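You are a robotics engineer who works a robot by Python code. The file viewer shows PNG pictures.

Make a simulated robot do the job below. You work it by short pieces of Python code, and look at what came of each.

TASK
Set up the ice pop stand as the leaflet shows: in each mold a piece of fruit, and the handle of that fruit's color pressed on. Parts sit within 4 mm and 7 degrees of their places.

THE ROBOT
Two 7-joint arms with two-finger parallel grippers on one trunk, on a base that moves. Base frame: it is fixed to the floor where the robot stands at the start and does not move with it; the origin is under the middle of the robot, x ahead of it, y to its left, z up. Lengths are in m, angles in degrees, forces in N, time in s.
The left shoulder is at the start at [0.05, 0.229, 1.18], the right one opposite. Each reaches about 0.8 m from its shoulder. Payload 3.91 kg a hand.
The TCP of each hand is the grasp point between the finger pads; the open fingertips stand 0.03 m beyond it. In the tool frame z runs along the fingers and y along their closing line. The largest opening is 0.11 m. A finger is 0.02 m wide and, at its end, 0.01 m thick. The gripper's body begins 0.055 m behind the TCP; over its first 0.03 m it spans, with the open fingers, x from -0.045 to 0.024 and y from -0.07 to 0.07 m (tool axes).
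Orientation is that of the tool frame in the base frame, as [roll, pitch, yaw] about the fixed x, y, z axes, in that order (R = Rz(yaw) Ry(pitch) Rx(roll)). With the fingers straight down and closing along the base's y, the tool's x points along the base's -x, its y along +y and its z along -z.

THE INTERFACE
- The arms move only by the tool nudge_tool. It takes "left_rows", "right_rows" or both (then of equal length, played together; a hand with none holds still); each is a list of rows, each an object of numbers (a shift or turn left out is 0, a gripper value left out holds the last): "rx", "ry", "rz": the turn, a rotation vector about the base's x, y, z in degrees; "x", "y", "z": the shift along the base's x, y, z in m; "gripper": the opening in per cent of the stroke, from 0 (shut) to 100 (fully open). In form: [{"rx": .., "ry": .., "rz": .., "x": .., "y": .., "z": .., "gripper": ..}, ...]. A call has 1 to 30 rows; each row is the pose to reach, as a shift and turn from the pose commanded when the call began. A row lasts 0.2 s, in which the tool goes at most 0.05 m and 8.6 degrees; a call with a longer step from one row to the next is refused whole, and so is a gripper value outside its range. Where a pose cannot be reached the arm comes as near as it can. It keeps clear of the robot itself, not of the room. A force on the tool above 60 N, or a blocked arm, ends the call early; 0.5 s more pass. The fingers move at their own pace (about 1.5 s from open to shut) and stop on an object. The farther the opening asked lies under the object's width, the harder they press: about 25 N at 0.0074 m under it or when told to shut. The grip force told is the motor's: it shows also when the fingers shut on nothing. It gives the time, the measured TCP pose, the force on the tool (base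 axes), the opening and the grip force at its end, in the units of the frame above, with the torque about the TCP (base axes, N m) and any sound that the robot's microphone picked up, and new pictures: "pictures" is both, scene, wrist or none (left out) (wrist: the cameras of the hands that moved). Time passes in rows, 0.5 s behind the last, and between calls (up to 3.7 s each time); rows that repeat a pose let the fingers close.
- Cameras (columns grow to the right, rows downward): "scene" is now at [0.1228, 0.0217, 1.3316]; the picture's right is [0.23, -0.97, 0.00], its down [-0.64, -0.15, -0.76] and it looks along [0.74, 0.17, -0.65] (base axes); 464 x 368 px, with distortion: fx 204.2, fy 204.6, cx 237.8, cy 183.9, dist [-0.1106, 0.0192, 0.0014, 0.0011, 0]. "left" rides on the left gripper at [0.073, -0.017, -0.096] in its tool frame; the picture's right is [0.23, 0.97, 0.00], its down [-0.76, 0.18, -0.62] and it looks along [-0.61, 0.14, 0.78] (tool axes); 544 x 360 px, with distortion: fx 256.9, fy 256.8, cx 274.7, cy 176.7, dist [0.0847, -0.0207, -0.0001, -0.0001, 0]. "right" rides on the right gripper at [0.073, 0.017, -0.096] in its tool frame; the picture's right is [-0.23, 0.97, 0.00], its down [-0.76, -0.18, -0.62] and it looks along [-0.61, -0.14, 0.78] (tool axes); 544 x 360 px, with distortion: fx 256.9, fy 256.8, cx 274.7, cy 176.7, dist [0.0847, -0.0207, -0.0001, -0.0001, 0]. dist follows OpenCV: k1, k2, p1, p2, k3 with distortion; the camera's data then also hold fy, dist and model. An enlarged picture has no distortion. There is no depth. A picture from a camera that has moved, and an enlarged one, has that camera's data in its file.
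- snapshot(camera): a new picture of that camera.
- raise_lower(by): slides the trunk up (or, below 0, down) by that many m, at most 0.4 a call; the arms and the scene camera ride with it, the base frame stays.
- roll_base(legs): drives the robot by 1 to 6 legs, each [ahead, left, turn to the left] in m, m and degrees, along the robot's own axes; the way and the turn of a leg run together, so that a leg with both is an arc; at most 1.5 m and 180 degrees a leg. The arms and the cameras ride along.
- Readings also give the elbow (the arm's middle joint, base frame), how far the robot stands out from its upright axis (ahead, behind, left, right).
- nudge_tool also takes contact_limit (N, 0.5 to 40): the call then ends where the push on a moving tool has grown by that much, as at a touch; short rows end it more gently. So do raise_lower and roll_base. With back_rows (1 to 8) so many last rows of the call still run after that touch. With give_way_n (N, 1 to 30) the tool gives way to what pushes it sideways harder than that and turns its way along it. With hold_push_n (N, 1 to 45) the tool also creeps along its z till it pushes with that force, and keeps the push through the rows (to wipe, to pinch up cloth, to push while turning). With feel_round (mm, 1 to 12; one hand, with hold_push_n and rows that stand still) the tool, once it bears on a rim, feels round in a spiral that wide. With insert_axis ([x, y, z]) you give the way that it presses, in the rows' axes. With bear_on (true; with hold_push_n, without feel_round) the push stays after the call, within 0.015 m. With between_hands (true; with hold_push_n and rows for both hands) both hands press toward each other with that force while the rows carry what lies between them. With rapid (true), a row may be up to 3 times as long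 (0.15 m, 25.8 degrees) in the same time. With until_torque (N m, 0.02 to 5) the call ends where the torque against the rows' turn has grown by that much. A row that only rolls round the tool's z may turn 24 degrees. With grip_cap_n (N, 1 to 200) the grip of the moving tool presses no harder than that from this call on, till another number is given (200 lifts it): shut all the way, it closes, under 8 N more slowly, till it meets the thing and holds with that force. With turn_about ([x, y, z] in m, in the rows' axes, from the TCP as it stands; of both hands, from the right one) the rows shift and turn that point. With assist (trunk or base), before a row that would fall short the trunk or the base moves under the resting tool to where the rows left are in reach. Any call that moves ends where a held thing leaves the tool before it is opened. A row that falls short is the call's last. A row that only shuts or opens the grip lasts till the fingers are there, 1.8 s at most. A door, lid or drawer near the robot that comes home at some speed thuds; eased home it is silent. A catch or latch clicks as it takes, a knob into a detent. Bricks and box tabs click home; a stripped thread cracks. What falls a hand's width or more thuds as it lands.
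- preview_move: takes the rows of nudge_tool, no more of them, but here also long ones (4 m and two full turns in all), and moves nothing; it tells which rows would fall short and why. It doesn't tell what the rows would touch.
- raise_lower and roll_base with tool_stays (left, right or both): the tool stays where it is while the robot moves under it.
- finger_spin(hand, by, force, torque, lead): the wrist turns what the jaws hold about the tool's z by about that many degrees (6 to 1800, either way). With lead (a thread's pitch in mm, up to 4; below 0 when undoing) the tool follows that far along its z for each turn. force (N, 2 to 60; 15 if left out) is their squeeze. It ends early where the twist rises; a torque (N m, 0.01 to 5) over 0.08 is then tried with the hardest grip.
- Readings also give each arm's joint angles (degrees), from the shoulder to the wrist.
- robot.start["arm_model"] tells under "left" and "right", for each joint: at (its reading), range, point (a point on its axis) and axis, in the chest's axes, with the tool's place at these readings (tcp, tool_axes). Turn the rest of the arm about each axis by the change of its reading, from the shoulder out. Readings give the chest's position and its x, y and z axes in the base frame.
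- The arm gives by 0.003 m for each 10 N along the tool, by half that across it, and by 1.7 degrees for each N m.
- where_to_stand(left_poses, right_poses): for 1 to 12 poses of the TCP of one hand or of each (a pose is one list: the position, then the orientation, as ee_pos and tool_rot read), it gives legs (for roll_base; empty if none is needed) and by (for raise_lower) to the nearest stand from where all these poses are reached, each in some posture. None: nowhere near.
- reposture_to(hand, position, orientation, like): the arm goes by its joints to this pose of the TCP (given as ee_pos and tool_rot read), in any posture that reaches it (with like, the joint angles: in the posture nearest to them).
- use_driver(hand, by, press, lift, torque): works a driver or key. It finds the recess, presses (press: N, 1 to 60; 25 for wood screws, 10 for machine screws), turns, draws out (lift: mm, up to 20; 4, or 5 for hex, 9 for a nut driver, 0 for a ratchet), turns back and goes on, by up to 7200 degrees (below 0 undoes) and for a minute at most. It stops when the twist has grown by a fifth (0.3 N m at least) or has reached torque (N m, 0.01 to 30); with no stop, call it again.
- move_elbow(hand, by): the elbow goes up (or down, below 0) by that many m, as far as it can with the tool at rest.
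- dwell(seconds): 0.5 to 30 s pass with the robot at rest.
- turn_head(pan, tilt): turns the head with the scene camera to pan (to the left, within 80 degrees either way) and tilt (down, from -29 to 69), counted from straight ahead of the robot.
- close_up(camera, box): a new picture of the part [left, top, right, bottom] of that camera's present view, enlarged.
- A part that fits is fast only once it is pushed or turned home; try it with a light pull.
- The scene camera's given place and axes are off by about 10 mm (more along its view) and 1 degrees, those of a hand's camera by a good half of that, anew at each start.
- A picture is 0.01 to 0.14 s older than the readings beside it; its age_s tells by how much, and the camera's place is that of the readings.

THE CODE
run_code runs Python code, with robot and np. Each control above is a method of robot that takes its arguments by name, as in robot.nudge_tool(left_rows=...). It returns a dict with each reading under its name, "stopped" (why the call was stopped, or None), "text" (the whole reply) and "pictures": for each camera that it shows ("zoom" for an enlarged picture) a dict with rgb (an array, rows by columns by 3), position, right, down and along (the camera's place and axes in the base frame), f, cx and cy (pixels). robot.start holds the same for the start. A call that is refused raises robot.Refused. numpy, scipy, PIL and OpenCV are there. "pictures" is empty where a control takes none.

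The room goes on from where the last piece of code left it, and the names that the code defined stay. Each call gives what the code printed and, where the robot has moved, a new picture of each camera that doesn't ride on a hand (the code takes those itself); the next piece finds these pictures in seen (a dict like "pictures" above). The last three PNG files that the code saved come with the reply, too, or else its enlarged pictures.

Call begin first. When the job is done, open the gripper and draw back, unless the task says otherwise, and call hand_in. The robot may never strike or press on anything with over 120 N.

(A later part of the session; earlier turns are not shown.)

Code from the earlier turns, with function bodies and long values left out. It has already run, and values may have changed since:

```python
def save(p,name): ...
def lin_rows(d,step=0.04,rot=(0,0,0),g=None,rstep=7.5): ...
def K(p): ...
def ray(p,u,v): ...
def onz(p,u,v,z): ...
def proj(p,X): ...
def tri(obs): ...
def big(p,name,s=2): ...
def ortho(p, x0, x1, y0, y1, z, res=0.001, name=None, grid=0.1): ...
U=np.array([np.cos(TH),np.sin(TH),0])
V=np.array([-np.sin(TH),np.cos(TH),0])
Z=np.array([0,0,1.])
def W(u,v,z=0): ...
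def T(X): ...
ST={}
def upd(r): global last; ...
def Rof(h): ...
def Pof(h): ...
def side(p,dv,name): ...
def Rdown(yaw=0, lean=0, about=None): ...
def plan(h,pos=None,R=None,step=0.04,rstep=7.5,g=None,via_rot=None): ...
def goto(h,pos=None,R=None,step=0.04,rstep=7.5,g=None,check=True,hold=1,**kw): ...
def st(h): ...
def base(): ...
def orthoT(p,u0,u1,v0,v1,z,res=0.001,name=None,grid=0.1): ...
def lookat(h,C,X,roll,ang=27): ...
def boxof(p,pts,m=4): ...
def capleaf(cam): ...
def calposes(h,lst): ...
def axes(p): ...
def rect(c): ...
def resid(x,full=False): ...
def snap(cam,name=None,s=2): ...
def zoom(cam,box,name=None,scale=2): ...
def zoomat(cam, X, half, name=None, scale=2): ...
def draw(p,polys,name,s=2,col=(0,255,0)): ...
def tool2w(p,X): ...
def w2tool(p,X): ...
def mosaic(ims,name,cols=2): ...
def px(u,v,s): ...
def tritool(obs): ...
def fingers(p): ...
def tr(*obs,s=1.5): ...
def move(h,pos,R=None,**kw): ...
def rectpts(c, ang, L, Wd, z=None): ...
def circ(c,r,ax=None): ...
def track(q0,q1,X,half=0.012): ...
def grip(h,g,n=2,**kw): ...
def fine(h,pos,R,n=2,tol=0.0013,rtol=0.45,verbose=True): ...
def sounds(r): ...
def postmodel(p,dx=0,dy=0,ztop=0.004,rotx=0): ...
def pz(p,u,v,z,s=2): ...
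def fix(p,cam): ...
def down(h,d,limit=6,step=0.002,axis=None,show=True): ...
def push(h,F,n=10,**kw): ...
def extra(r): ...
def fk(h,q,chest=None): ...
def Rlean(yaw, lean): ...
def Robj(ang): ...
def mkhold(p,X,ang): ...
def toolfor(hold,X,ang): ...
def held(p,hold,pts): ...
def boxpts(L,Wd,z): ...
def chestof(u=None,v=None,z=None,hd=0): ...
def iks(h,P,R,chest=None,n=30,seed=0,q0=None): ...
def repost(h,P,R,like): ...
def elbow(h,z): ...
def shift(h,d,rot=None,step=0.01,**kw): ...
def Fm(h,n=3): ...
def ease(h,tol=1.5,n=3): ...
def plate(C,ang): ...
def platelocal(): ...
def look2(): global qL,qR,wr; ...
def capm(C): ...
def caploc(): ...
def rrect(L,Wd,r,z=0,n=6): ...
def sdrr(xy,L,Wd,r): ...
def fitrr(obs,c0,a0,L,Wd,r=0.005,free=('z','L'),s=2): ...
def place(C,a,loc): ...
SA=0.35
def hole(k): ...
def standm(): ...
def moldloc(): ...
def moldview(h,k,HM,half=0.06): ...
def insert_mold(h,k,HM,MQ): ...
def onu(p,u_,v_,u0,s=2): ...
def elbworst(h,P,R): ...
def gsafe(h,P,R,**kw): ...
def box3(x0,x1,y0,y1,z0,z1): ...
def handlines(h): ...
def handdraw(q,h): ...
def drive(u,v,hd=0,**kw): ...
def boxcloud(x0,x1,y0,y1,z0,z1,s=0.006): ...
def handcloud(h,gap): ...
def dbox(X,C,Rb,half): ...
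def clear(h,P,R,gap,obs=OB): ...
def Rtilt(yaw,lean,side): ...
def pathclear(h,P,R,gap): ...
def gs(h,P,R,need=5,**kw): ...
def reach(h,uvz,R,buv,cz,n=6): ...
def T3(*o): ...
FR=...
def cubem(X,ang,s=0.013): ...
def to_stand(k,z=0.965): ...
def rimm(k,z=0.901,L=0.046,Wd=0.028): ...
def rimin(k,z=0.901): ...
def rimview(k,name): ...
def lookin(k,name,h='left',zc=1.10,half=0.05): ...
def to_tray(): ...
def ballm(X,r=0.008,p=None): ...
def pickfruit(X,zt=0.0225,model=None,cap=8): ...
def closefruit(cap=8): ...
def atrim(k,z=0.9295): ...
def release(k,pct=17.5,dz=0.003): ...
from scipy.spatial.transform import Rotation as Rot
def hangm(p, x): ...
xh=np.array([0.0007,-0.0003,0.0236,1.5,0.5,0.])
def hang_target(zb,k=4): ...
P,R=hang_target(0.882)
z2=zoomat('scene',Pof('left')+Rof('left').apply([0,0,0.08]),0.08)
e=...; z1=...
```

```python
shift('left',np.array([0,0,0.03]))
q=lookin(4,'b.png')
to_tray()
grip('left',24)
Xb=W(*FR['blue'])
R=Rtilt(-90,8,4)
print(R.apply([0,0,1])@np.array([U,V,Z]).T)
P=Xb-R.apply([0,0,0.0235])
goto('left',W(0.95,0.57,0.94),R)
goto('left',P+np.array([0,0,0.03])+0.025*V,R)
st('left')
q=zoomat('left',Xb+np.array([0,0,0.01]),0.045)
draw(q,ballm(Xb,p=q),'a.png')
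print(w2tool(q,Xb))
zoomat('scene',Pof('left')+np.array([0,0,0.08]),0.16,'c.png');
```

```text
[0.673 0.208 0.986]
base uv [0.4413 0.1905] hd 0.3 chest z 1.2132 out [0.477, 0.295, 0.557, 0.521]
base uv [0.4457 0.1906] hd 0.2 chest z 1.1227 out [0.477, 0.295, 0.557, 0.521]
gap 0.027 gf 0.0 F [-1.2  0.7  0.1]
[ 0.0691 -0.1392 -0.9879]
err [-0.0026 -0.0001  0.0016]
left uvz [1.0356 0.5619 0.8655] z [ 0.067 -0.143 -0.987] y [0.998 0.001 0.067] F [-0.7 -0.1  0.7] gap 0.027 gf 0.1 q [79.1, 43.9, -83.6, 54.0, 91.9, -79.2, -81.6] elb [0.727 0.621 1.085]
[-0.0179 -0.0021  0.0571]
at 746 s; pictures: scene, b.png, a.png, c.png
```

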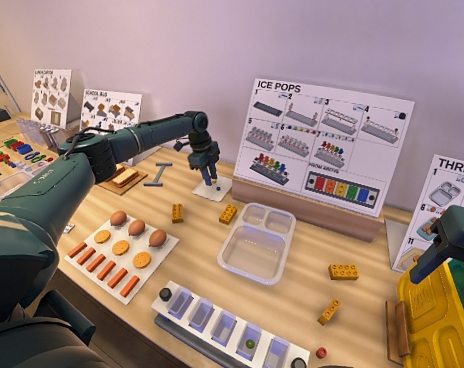

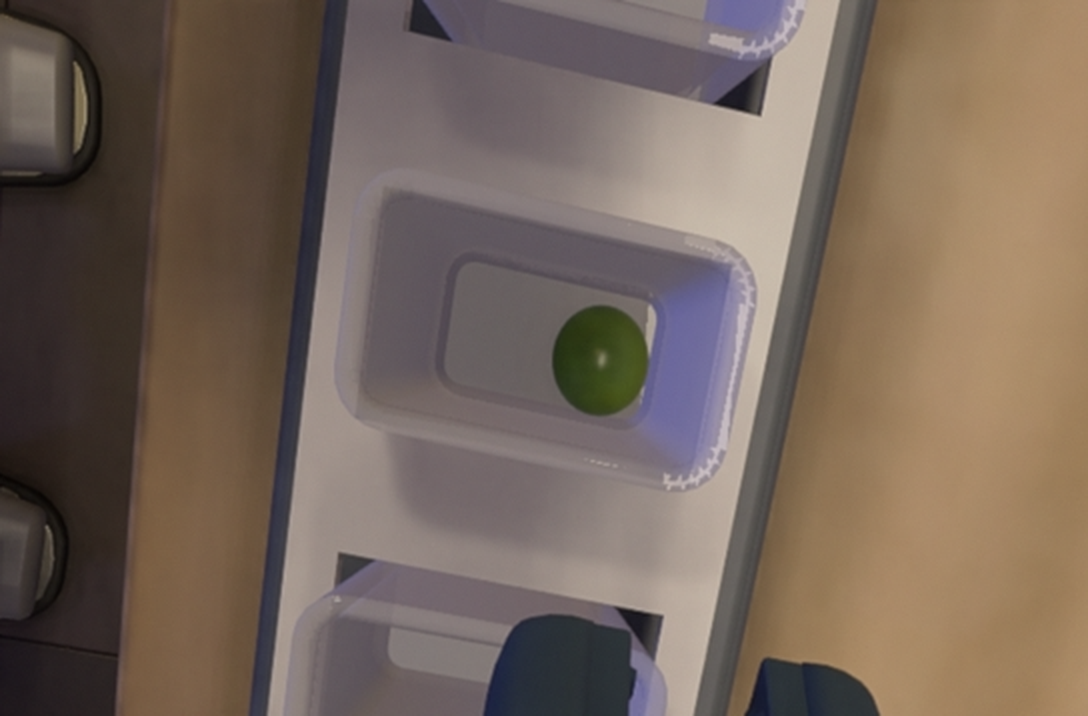

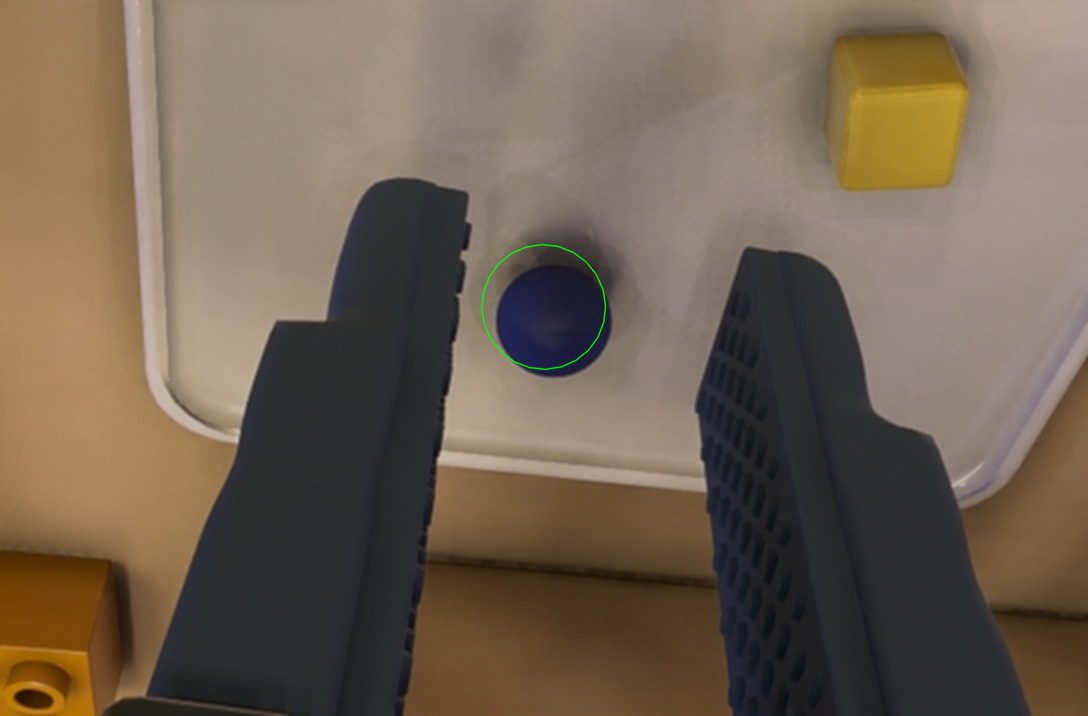

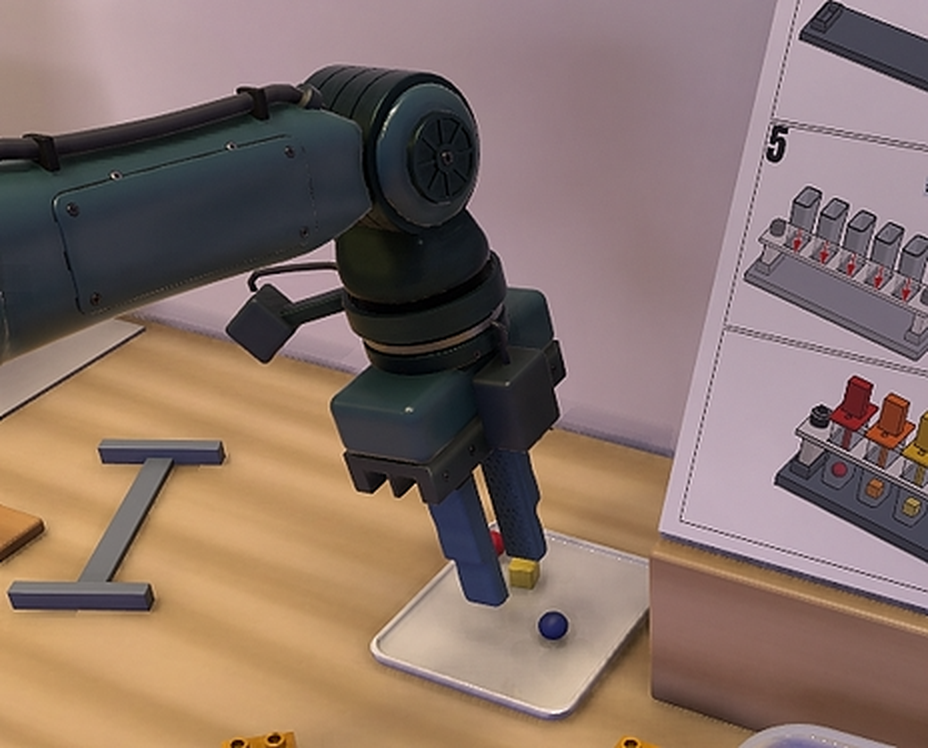

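```python
Xb=pz(q,554,321,0.812); print(T(Xb))
P=Xb-R.apply([0,0,0.024])
move('left',P+np.array([0,0,0.022]),R)
t=pickfruit(Xb,zt=0.024)
if abs(t[0])<0.003 and abs(t[1])<0.003 and t[2]<0.026: q=closefruit()
```

```text
[1.041 0.531 0.812]
e [-0.0013  0.0025 -0.0223]
down: None [1.0385 0.5358 0.8366] F [0.4 0.6 0. ] M [-0.01  0.    0.01] []
in tool [-0.0011 -0.0009  0.0256]
gap 0.0137 gf 6.5 F [0.6 1.1 0.3]
left uvz [1.0382 0.5362 0.8775] z [ 0.068 -0.142 -0.988] y [ 0.998 -0.004  0.069] F [ 0.2  0.4 -0.4] gap 0.0137 gf 6.8 q [82.1, 43.1, -86.2, 57.3, 93.1, -79.8, -77.6] elb [0.73  0.614 1.091]
at 754 s; pictures: scene, a.png, b.png
```

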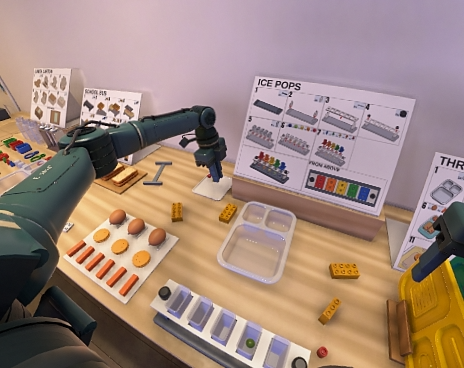

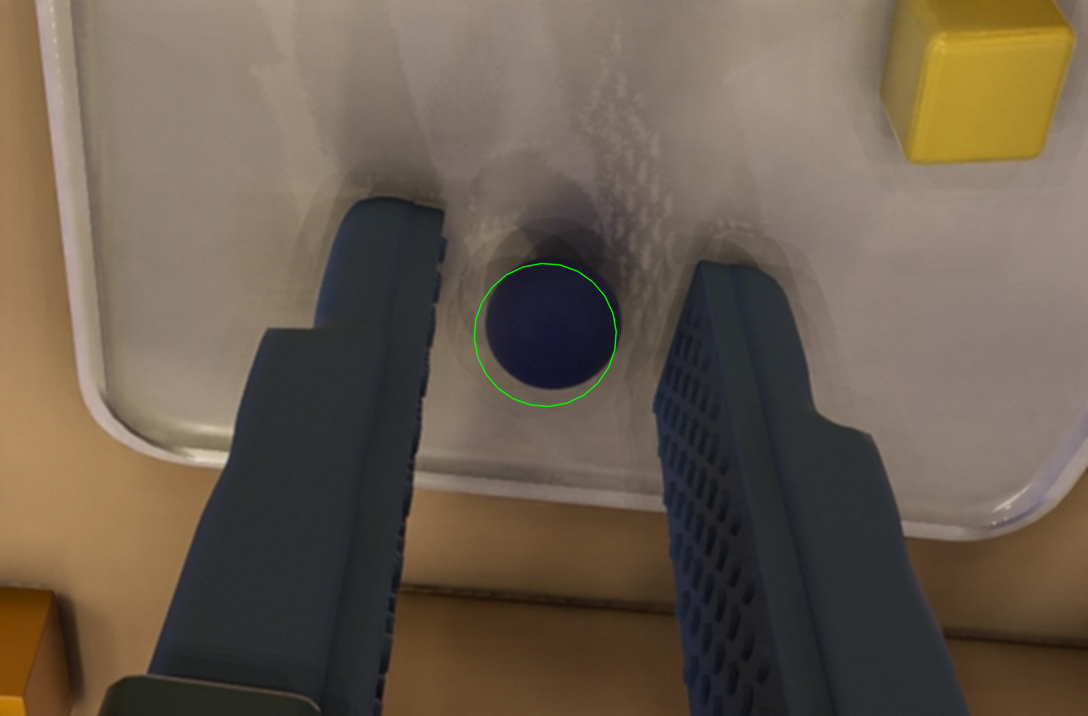

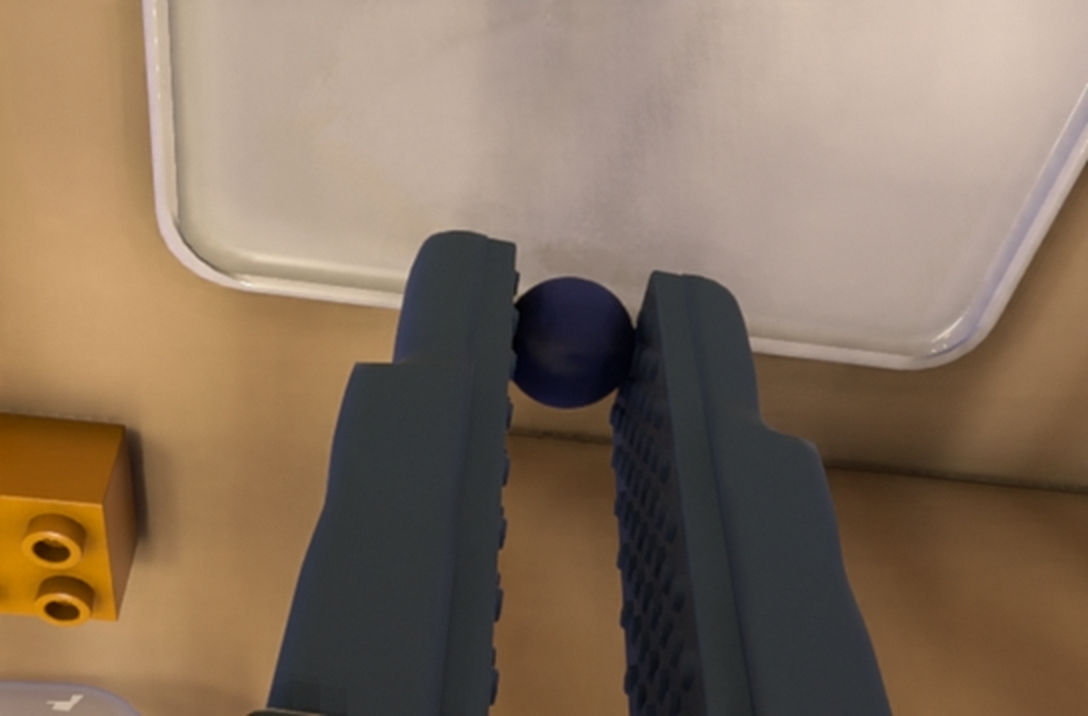

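```python
to_stand(5)
q,d=atrim(5)
```

```text
err [-0.0023 -0.0014 -0.0025]
base uv [0.2643 0.1865] hd 0.2 chest z 1.1944 out [0.462, 0.295, 0.571, 0.521]
err [0.0001 0.0039 0.001 ]
left uvz [0.6563 0.2014 0.9644] z [ 0.003  0.    -1.   ] y [1.    0.009 0.003] F [ 0.2  0.6 -0.3] gap 0.0137 gf 6.3 q [84.2, 18.6, -91.7, 103.7, 83.6, -88.0, -4.5] elb [0.611 0.5   1.166]
rim centre - tip [-0.0005  0.0011] tip z 0.9081
rim centre - tip [ 0.0022 -0.0008] tip z 0.9023
left uvz [0.6546 0.2028 0.9281] z [ 0.002  0.005 -1.   ] y [1.    0.005 0.002] F [-0.   0.4  0.5] gap 0.0137 gf 6.9 q [80.5, 18.5, -94.2, 102.6, 79.5, -85.1, -4.9] elb [0.608 0.501 1.145]
at 767 s; pictures: scene, a.png
```

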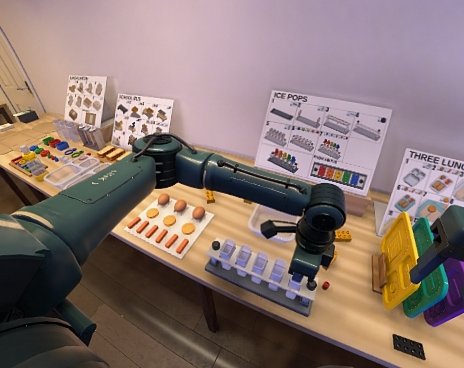

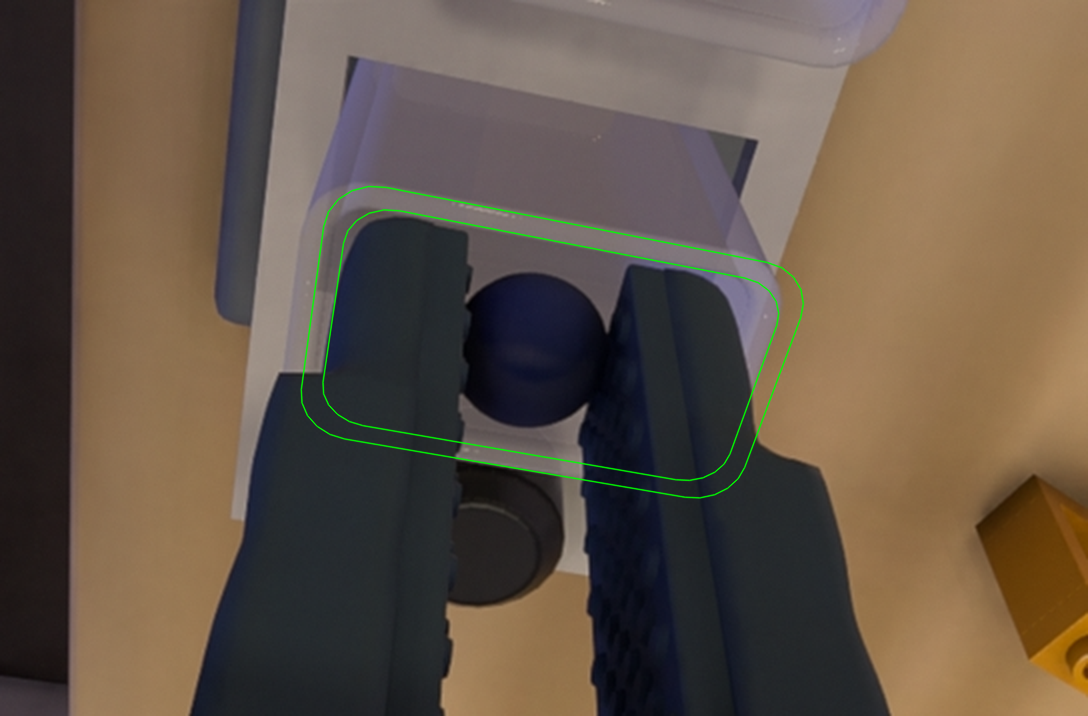

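```python
def release(k,pct=16):
    ST.pop('heard',None)
    grip('left',pct)
    print('heard',ST.get('heard'))
    q=zoomat('left',hole(k)+np.array([0,0,0.03]),0.035)
    grip('left',8)
    assert ST['left_finger_gap']<0.012
    shift('left',np.array([0,0,0.015]))
    q,d=rimview(k,'a.png')
release(5,16)
```

```text
gap 0.0179 gf 0.1 F [-0.4  0.3  0.7]
heard None
gap 0.0102 gf 0.0 F [0.8 1.3 0.1]
rim centre - tip [-0.0013  0.0001] tip z 0.9172
at 770 s; pictures: scene, a.png
```

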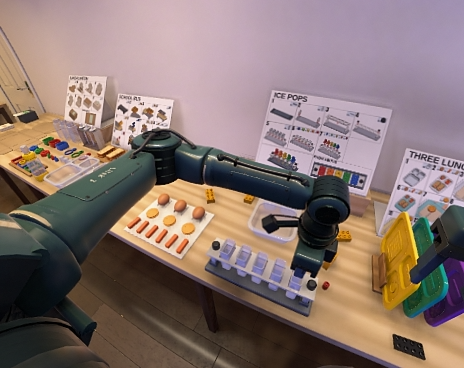

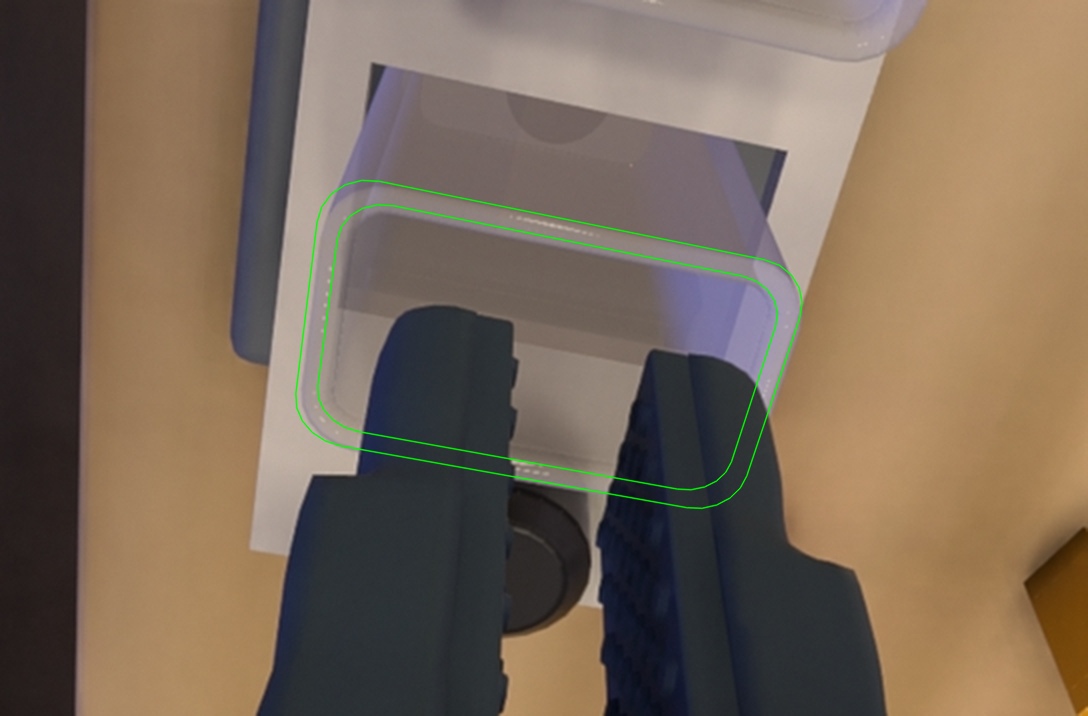

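```python
shift('left',np.array([0,0,0.04]))
to_tray()
grip('left',22)
Xy=W(*FR['yellow'])
R=Rtilt(-78,0,6)
print(R.apply([[0,0,1],[0,1,0]])@np.array([U,V,Z]).T)
P=Xy-R.apply([0,0,0.025])
goto('left',W(0.98,0.57,0.93),R)
move('left',P+np.array([0,0,0.025]),R)
st('left')
q=zoomat('left',Xy+np.array([0,0,0.01]),0.045)
draw(q,cubem(Xy,12),'a.png')
print(w2tool(q,Xy))
```

```text
base uv [0.4447 0.1906] hd 0.1 chest z 1.194 out [0.48, 0.295, 0.553, 0.521]
base uv [0.4451 0.1906] hd 0.1 chest z 1.1259 out [0.481, 0.295, 0.553, 0.521]
gap 0.0239 gf 0.1 F [0.7 0.6 0.4]
[[ 0.1022  0.0217 -0.9945]
 [ 0.9728  0.2068  0.1045]]
left uvz [1.0712 0.571  0.8611] z [ 0.102  0.023 -0.995] y [0.974 0.201 0.105] F [-0.8  0.6  0.2] gap 0.0239 gf 0.1 q [80.2, 36.0, -85.9, 43.8, 83.5, -77.5, -70.1] elb [0.757 0.586 1.089]
[ 0.0004 -0.0036  0.05  ]
at 781 s; pictures: scene, a.png
```

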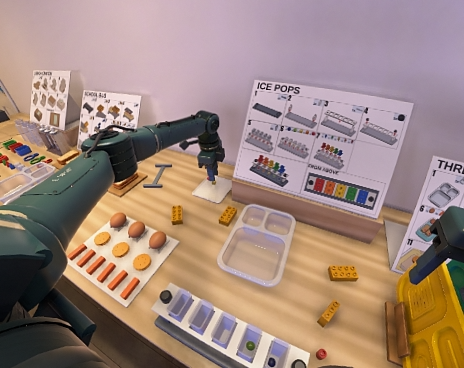

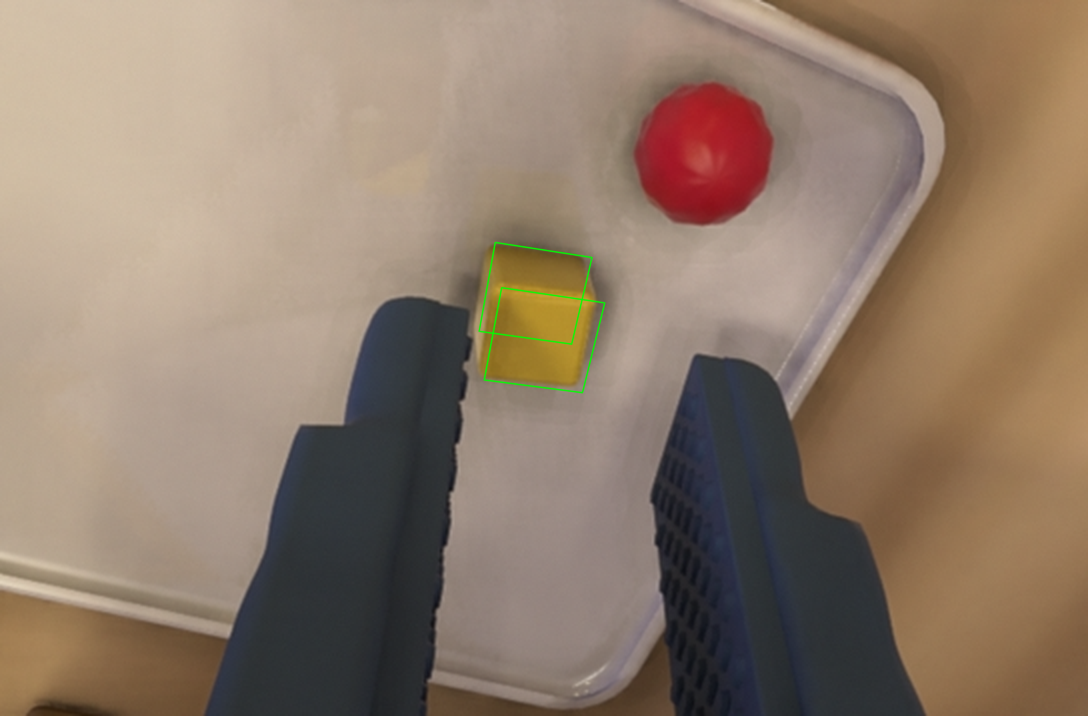

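```python
Xy=Xy-0.0006*U
t=pickfruit(Xy,zt=0.025,model=cubem(Xy,12))
if abs(t[0])<0.003 and abs(t[1])<0.003 and t[2]<0.0275: q=closefruit()
```

```text
e [-0.0016  0.0002 -0.0253]
down: stopped in row 13 (left hand): the force on the tool changed by as much as was asked; the commanded pose now lies on the row's line, as far along as the tool got [1.0692 0.5696 0.8357] F [ 0.1  0.4 -0.2] M [0.   0.02 0.03] []
in tool [0.0015 0.0017 0.0256]
gap 0.013 gf 6.8 F [ 0.3 -0.1  0.4]
left uvz [1.0673 0.5697 0.8771] z [ 0.103  0.028 -0.994] y [0.972 0.211 0.106] F [-0.1  0.8  0.1] gap 0.013 gf 6.7 q [80.9, 37.7, -84.4, 47.4, 82.2, -79.6, -67.8] elb [0.749 0.595 1.096]
at 788 s; pictures: scene, a.png, b.png
```

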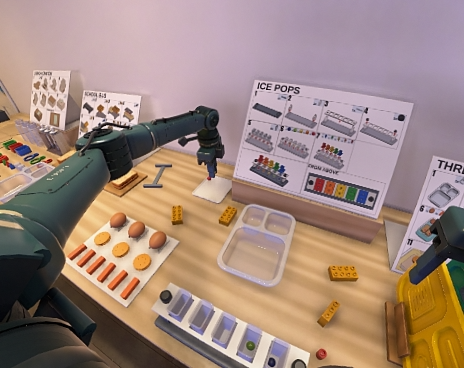

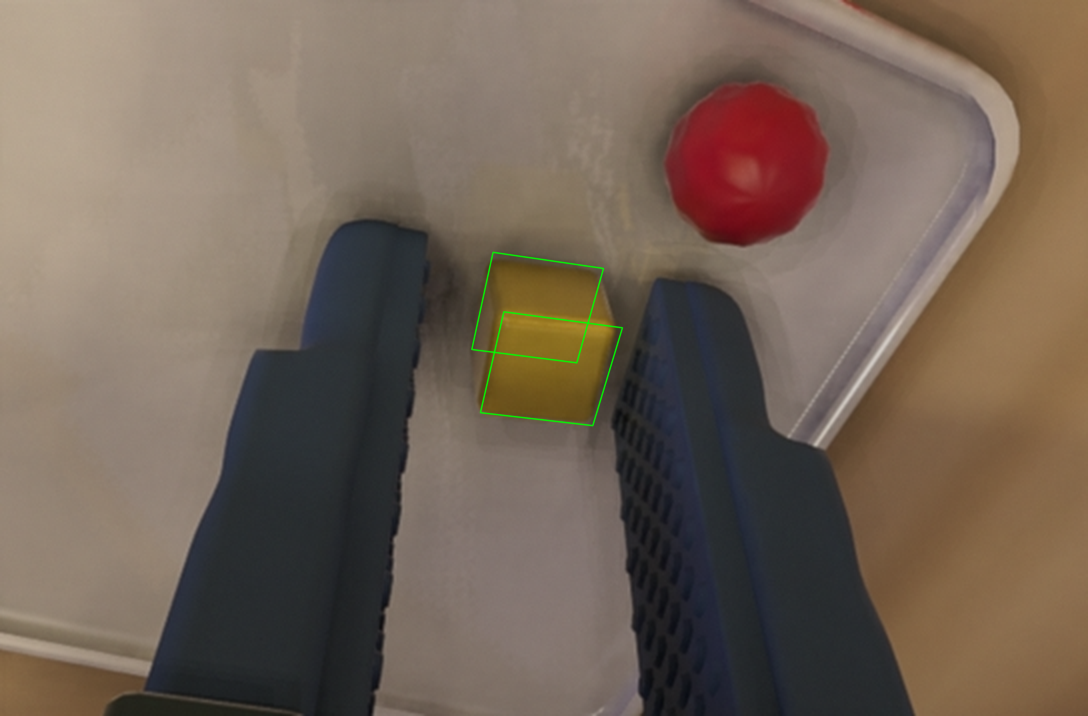

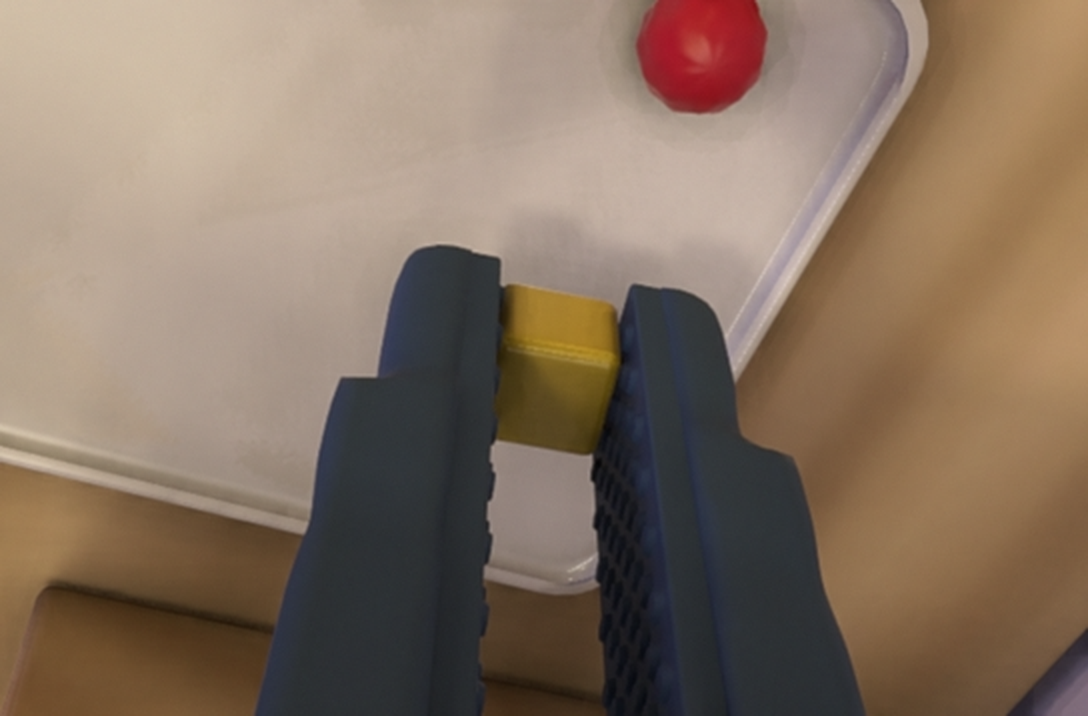

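```python
to_stand(3)
q,d=atrim(3)
```

```text
err [ 0.001  -0.0027 -0.0032]
base uv [0.2745 0.1926] hd 0.4 chest z 1.1994 out [0.463, 0.295, 0.574, 0.521]
err [0.0028 0.0026 0.0005]
left uvz [0.6544 0.2926 0.9628] z [-0.002 -0.002 -1.   ] y [ 1.     0.009 -0.002] F [-0.2 -0.4  0.4] gap 0.013 gf 7.2 q [79.0, 35.9, -86.9, 116.1, 80.6, -90.9, -9.7] elb [0.582 0.587 1.153]
err [0.     0.0036 0.0005]
rim centre - tip [-0.0008  0.0002] tip z 0.9066
rim centre - tip [-0.0005 -0.0017] tip z 0.9014
left uvz [0.6552 0.2959 0.9284] z [-0.004  0.002 -1.   ] y [ 1.     0.009 -0.003] F [ 0.3 -0.3 -0.2] gap 0.013 gf 6.4 q [75.3, 35.7, -89.3, 114.4, 76.1, -87.9, -10.8] elb [0.58  0.587 1.133]
at 800 s; pictures: scene, a.png
```

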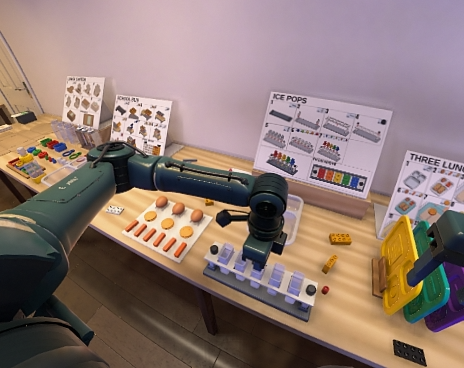

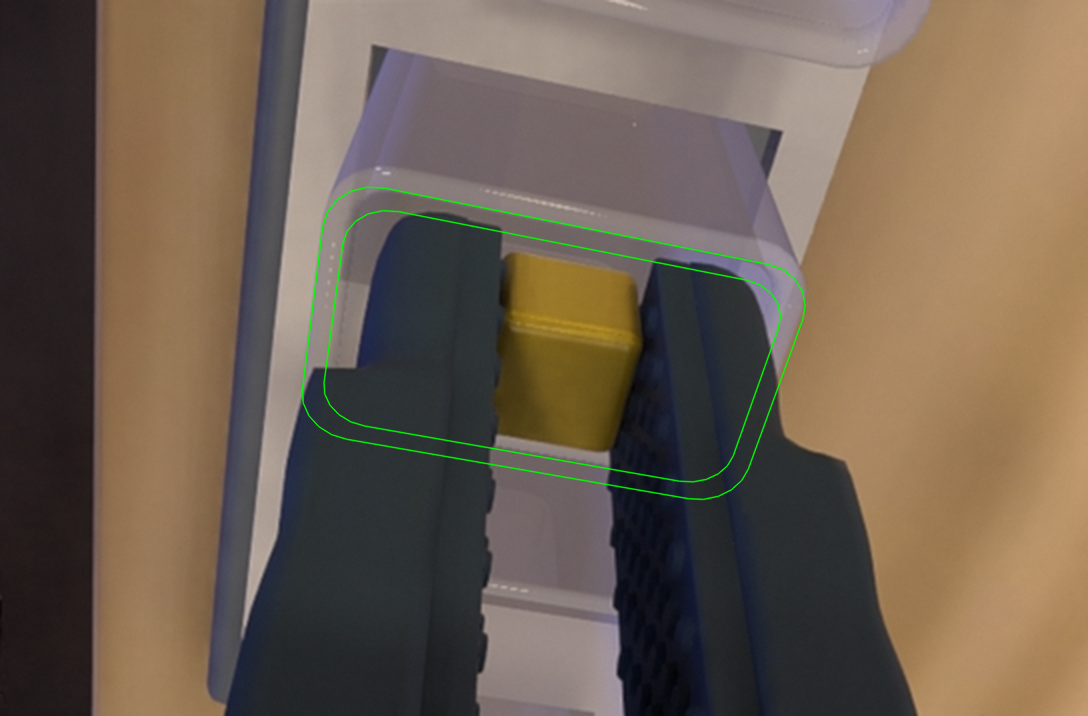

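```python
release(3,15.3)
```

```text
gap 0.017 gf 0.0 F [ 0.1 -0.  -0.5]
heard None
gap 0.011 gf 0.1 F [-0.5 -0.1  0.2]
rim centre - tip [0.0013 0.0001] tip z 0.9161
at 803 s; pictures: scene, a.png
```

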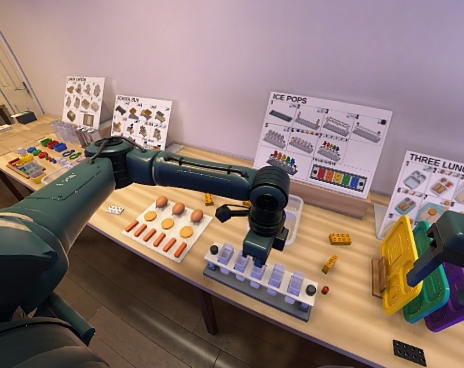

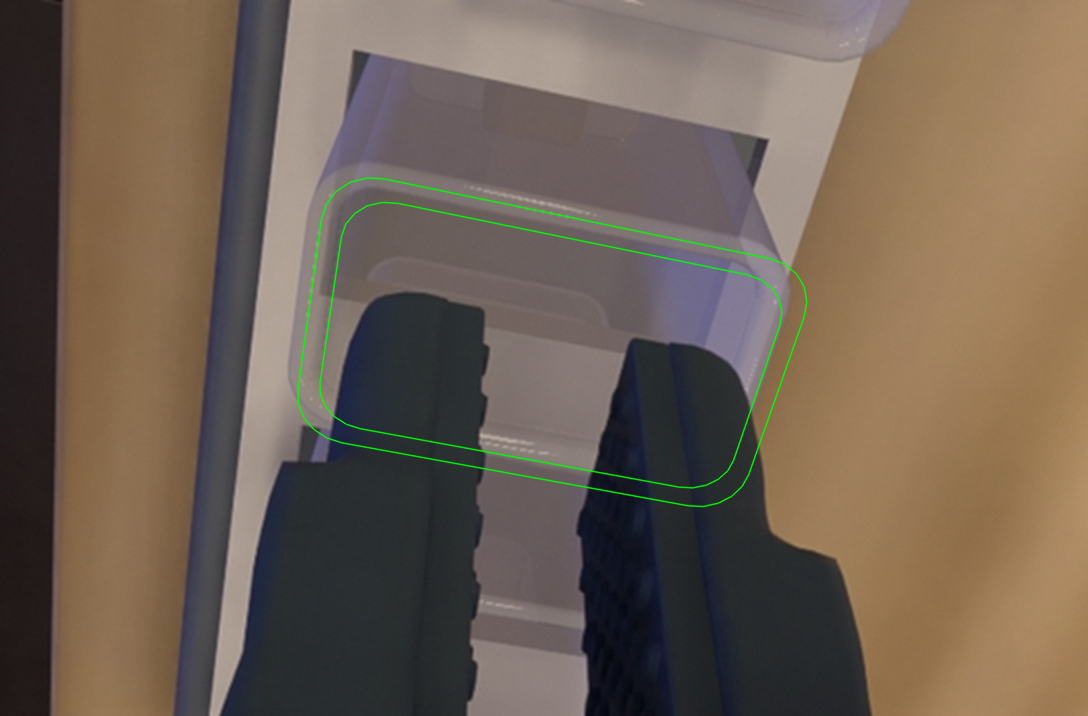

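```python
shift('left',np.array([0,0,0.035]))
q=lookin(3,'b.png')
to_tray()
grip('left',22)
Xr=W(*FR['red'])
R=Rtilt(-87,0,9)
P=Xr-R.apply([0.0025,0.0005,0.0235])
goto('left',W(0.98,0.59,0.93),R)
move('left',P+np.array([0,0,0.022]),R)
st('left')
q=zoomat('left',Xr+np.array([0,0,0.01]),0.045)
draw(q,ballm(Xr,p=q),'a.png')
print(w2tool(q,Xr))
```

```text
[0.673 0.254 0.986]
err [ 0.0006  0.0033 -0.001 ]
base uv [0.4488 0.189 ] hd 0.0 chest z 1.2038 out [0.468, 0.295, 0.559, 0.521]
base uv [0.4493 0.1891] hd 0.0 chest z 1.124 out [0.467, 0.295, 0.559, 0.521]
gap 0.0243 gf 0.1 F [ 0.3 -0.1  0.4]
err [ 0.0011  0.0019 -0.0031]
err [-0.0056  0.0018  0.0031]
left uvz [1.0813 0.5952 0.8584] z [ 0.156  0.008 -0.988] y [0.986 0.053 0.156] F [ 0.5 -0.8  0.2] gap 0.0243 gf 0.0 q [80.3, 37.2, -86.8, 40.3, 86.0, -73.5, -83.6] elb [0.756 0.591 1.084]
[ 0.0046 -0.003   0.0453]
at 817 s; pictures: scene, b.png, a.png
```

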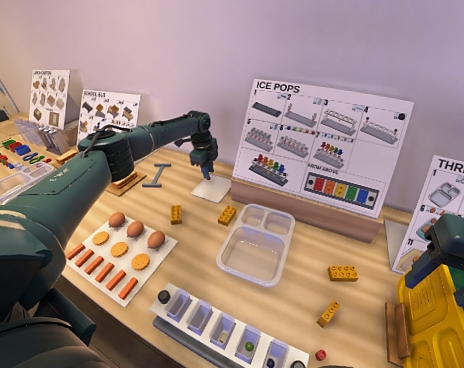

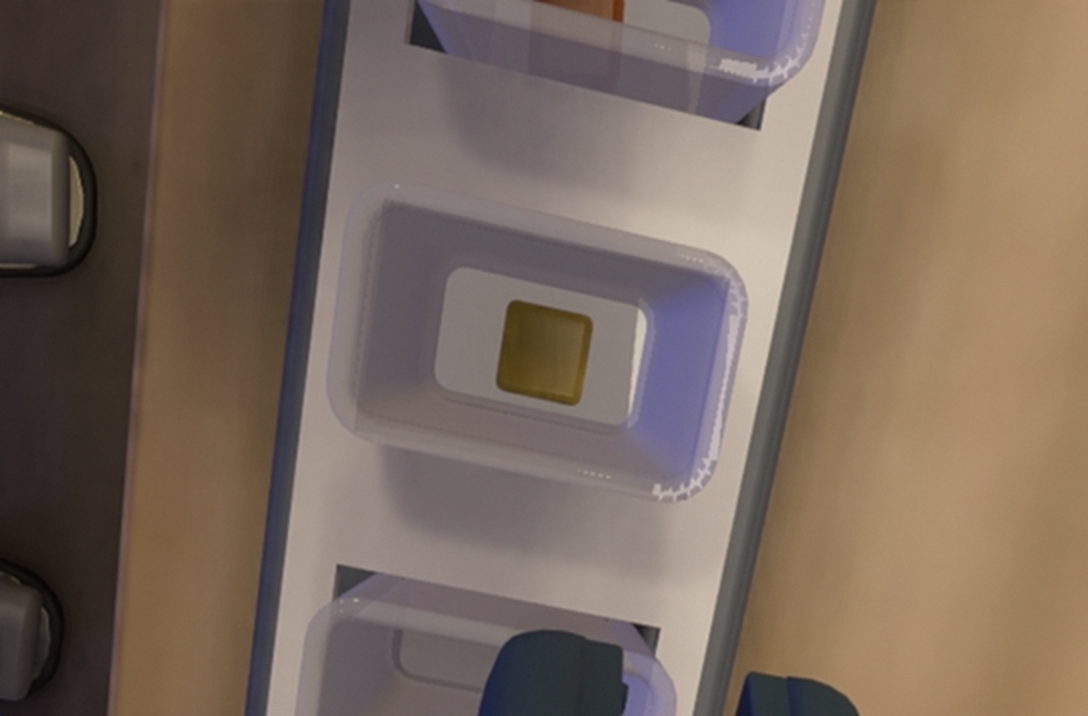

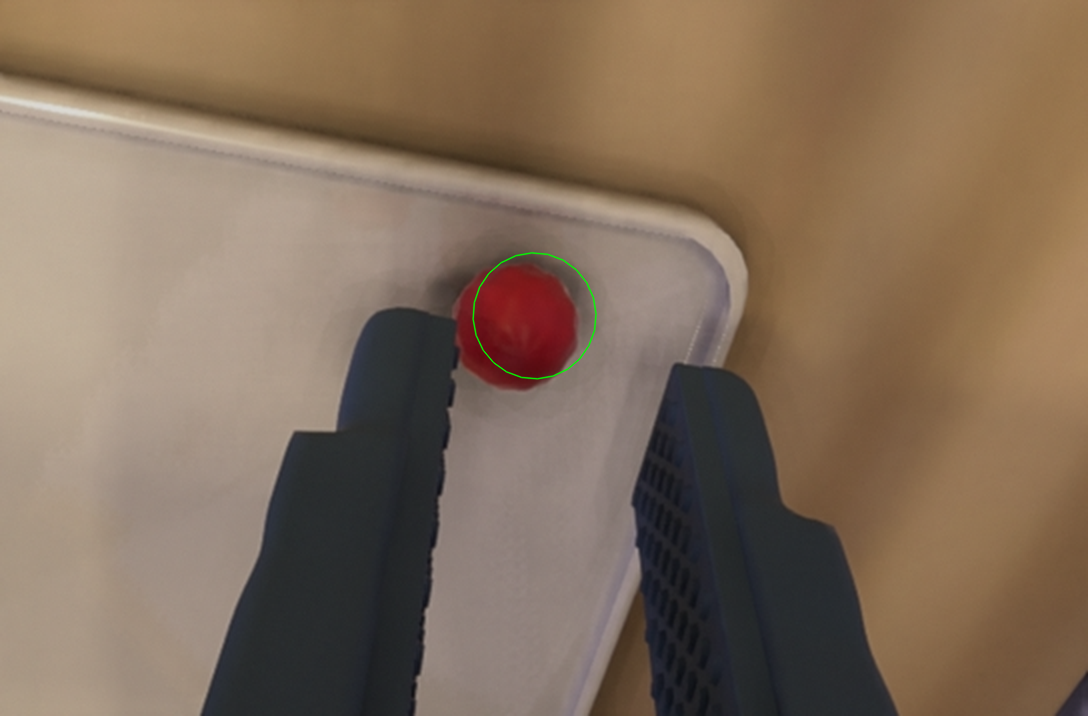

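```python
Xr=pz(q,516,326,0.813); print(T(Xr),T(pz(q,530,210,0.8085)),T(pz(q,720,310,0.8085)))
Xa=Xr-0.0018*V
t=pickfruit(Xa,zt=0.024,model=ballm(Xr,p=q))
if abs(t[0])<0.003 and abs(t[1])<0.003 and t[2]<0.0255: q=closefruit()
```

```text
[1.083  0.5972 0.813 ] [1.082  0.611  0.8085] [1.1116 0.6025 0.8085]
e [-0.0018  0.001  -0.0215]
down: None [1.0808 0.5965 0.8364] F [-1.3 -0.7  1.5] M [-0.    0.06 -0.02] []
in tool [-0.0005 -0.0023  0.0254]
gap 0.0149 gf 6.7 F [0.2 0.5 0. ]
left uvz [1.0828 0.5964 0.8766] z [ 0.161  0.011 -0.987] y [0.986 0.046 0.162] F [ 0.  -0.5  0.2] gap 0.0149 gf 7.3 q [83.5, 38.1, -89.5, 42.2, 87.8, -74.7, -83.1] elb [0.751 0.596 1.098]
at 822 s; pictures: scene, a.png, b.png
```

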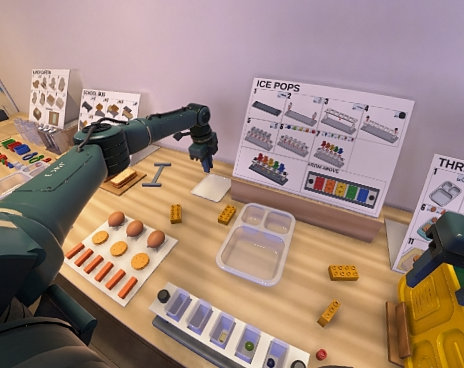

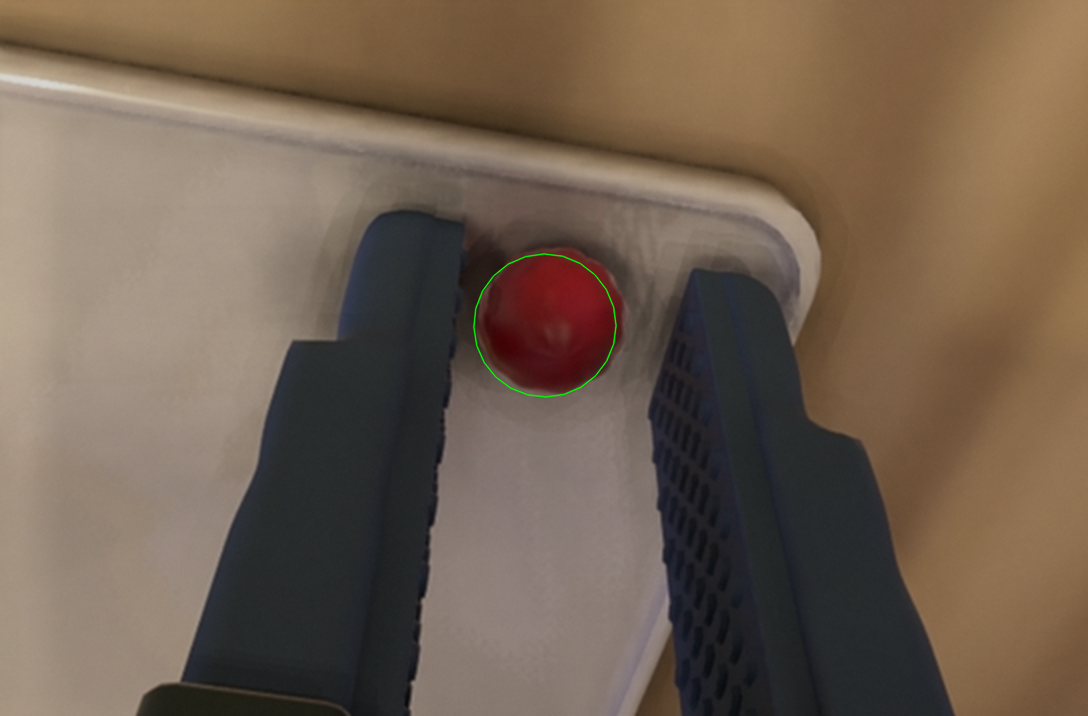

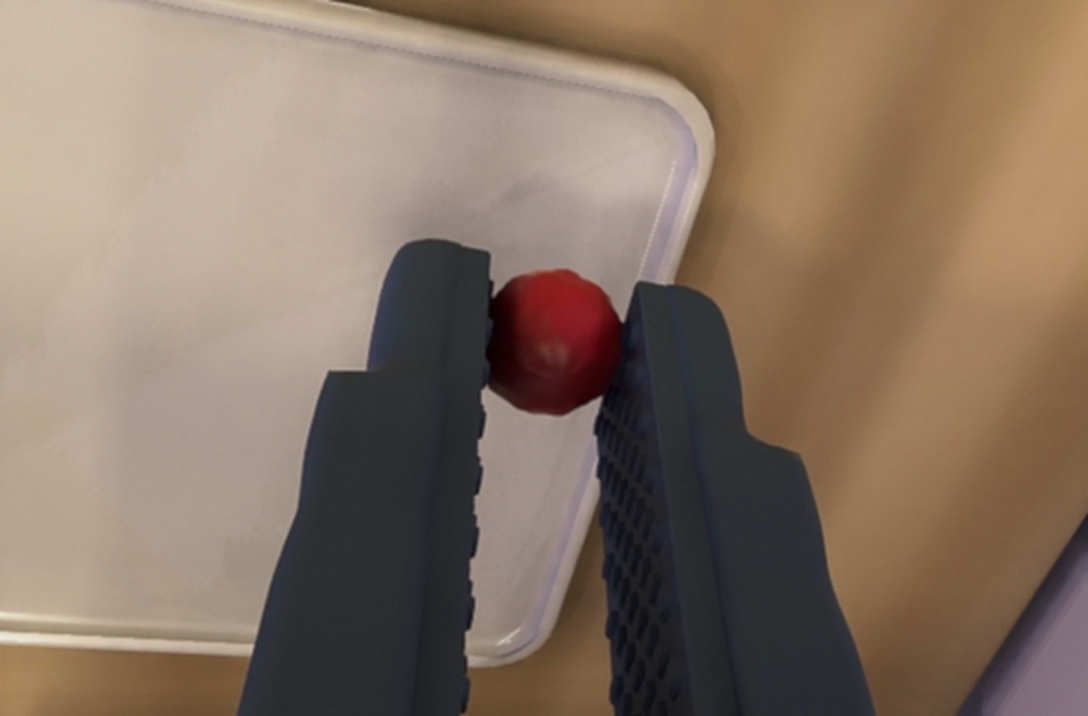

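```python
to_stand(1)
q,d=atrim(1,z=0.930)
```

```text
err [-0.0028 -0.0008 -0.0025]
base uv [0.2718 0.1972] hd -0.2 chest z 1.203 out [0.46, 0.295, 0.574, 0.522]
left uvz [0.656  0.3847 0.9642] z [ 0.002 -0.005 -1.   ] y [1.    0.007 0.002] F [ 0.9  0.6 -0.3] gap 0.015 gf 7.1 q [82.4, 52.6, -91.3, 119.7, 82.4, -85.6, -22.1] elb [0.522 0.655 1.177]
rim centre - tip [-0.0005 -0.    ] tip z 0.9084
rim centre - tip [0.0007 0.0004] tip z 0.9034
left uvz [0.6544 0.3851 0.9297] z [-0.002  0.003 -1.   ] y [ 1.     0.007 -0.002] F [ 0.7  1.3 -0.4] gap 0.015 gf 7.4 q [78.6, 51.8, -93.4, 118.3, 77.8, -82.7, -22.0] elb [0.52  0.652 1.162]
at 834 s; pictures: scene, a.png
```

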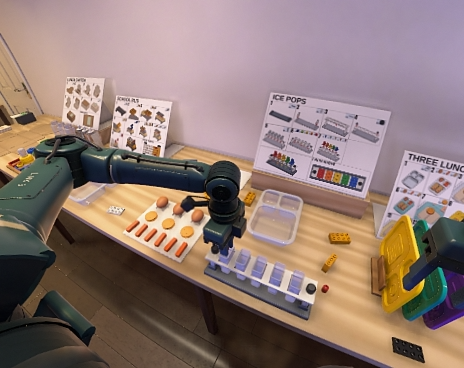

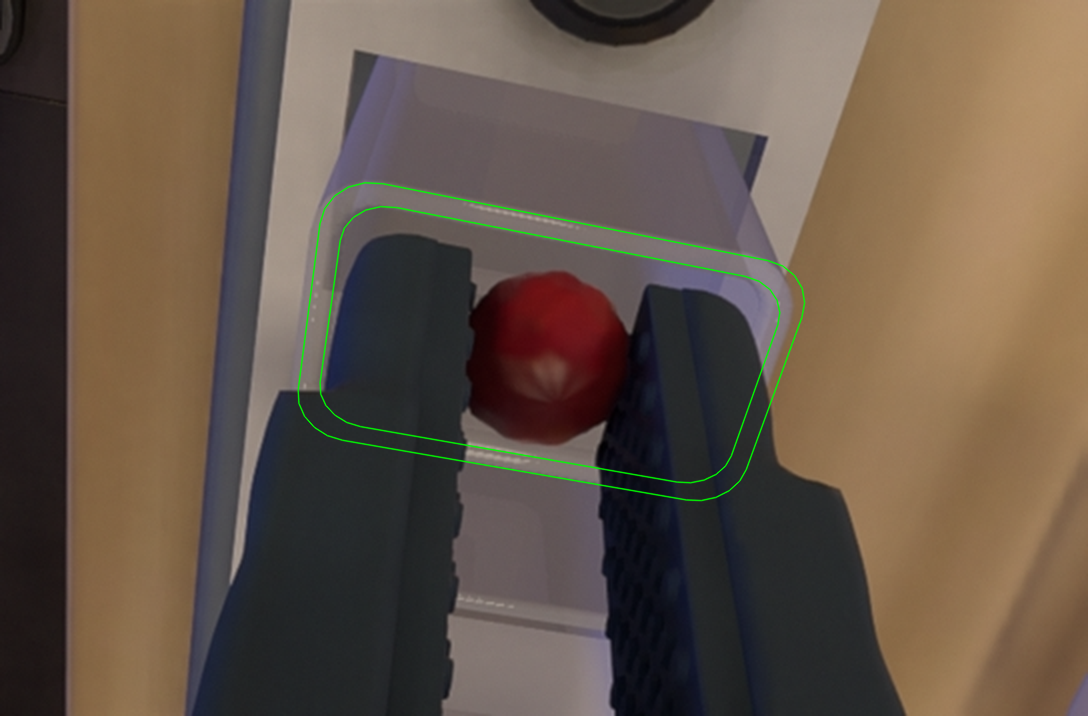

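```python
release(1,17.3)
```

```text
gap 0.0189 gf 0.1 F [ 0.6  0.2 -0.5]
heard None
gap 0.0099 gf 0.0 F [-0.4 -0.   0.1]
rim centre - tip [-0.0001  0.002 ] tip z 0.9182
at 837 s; pictures: scene, a.png
```

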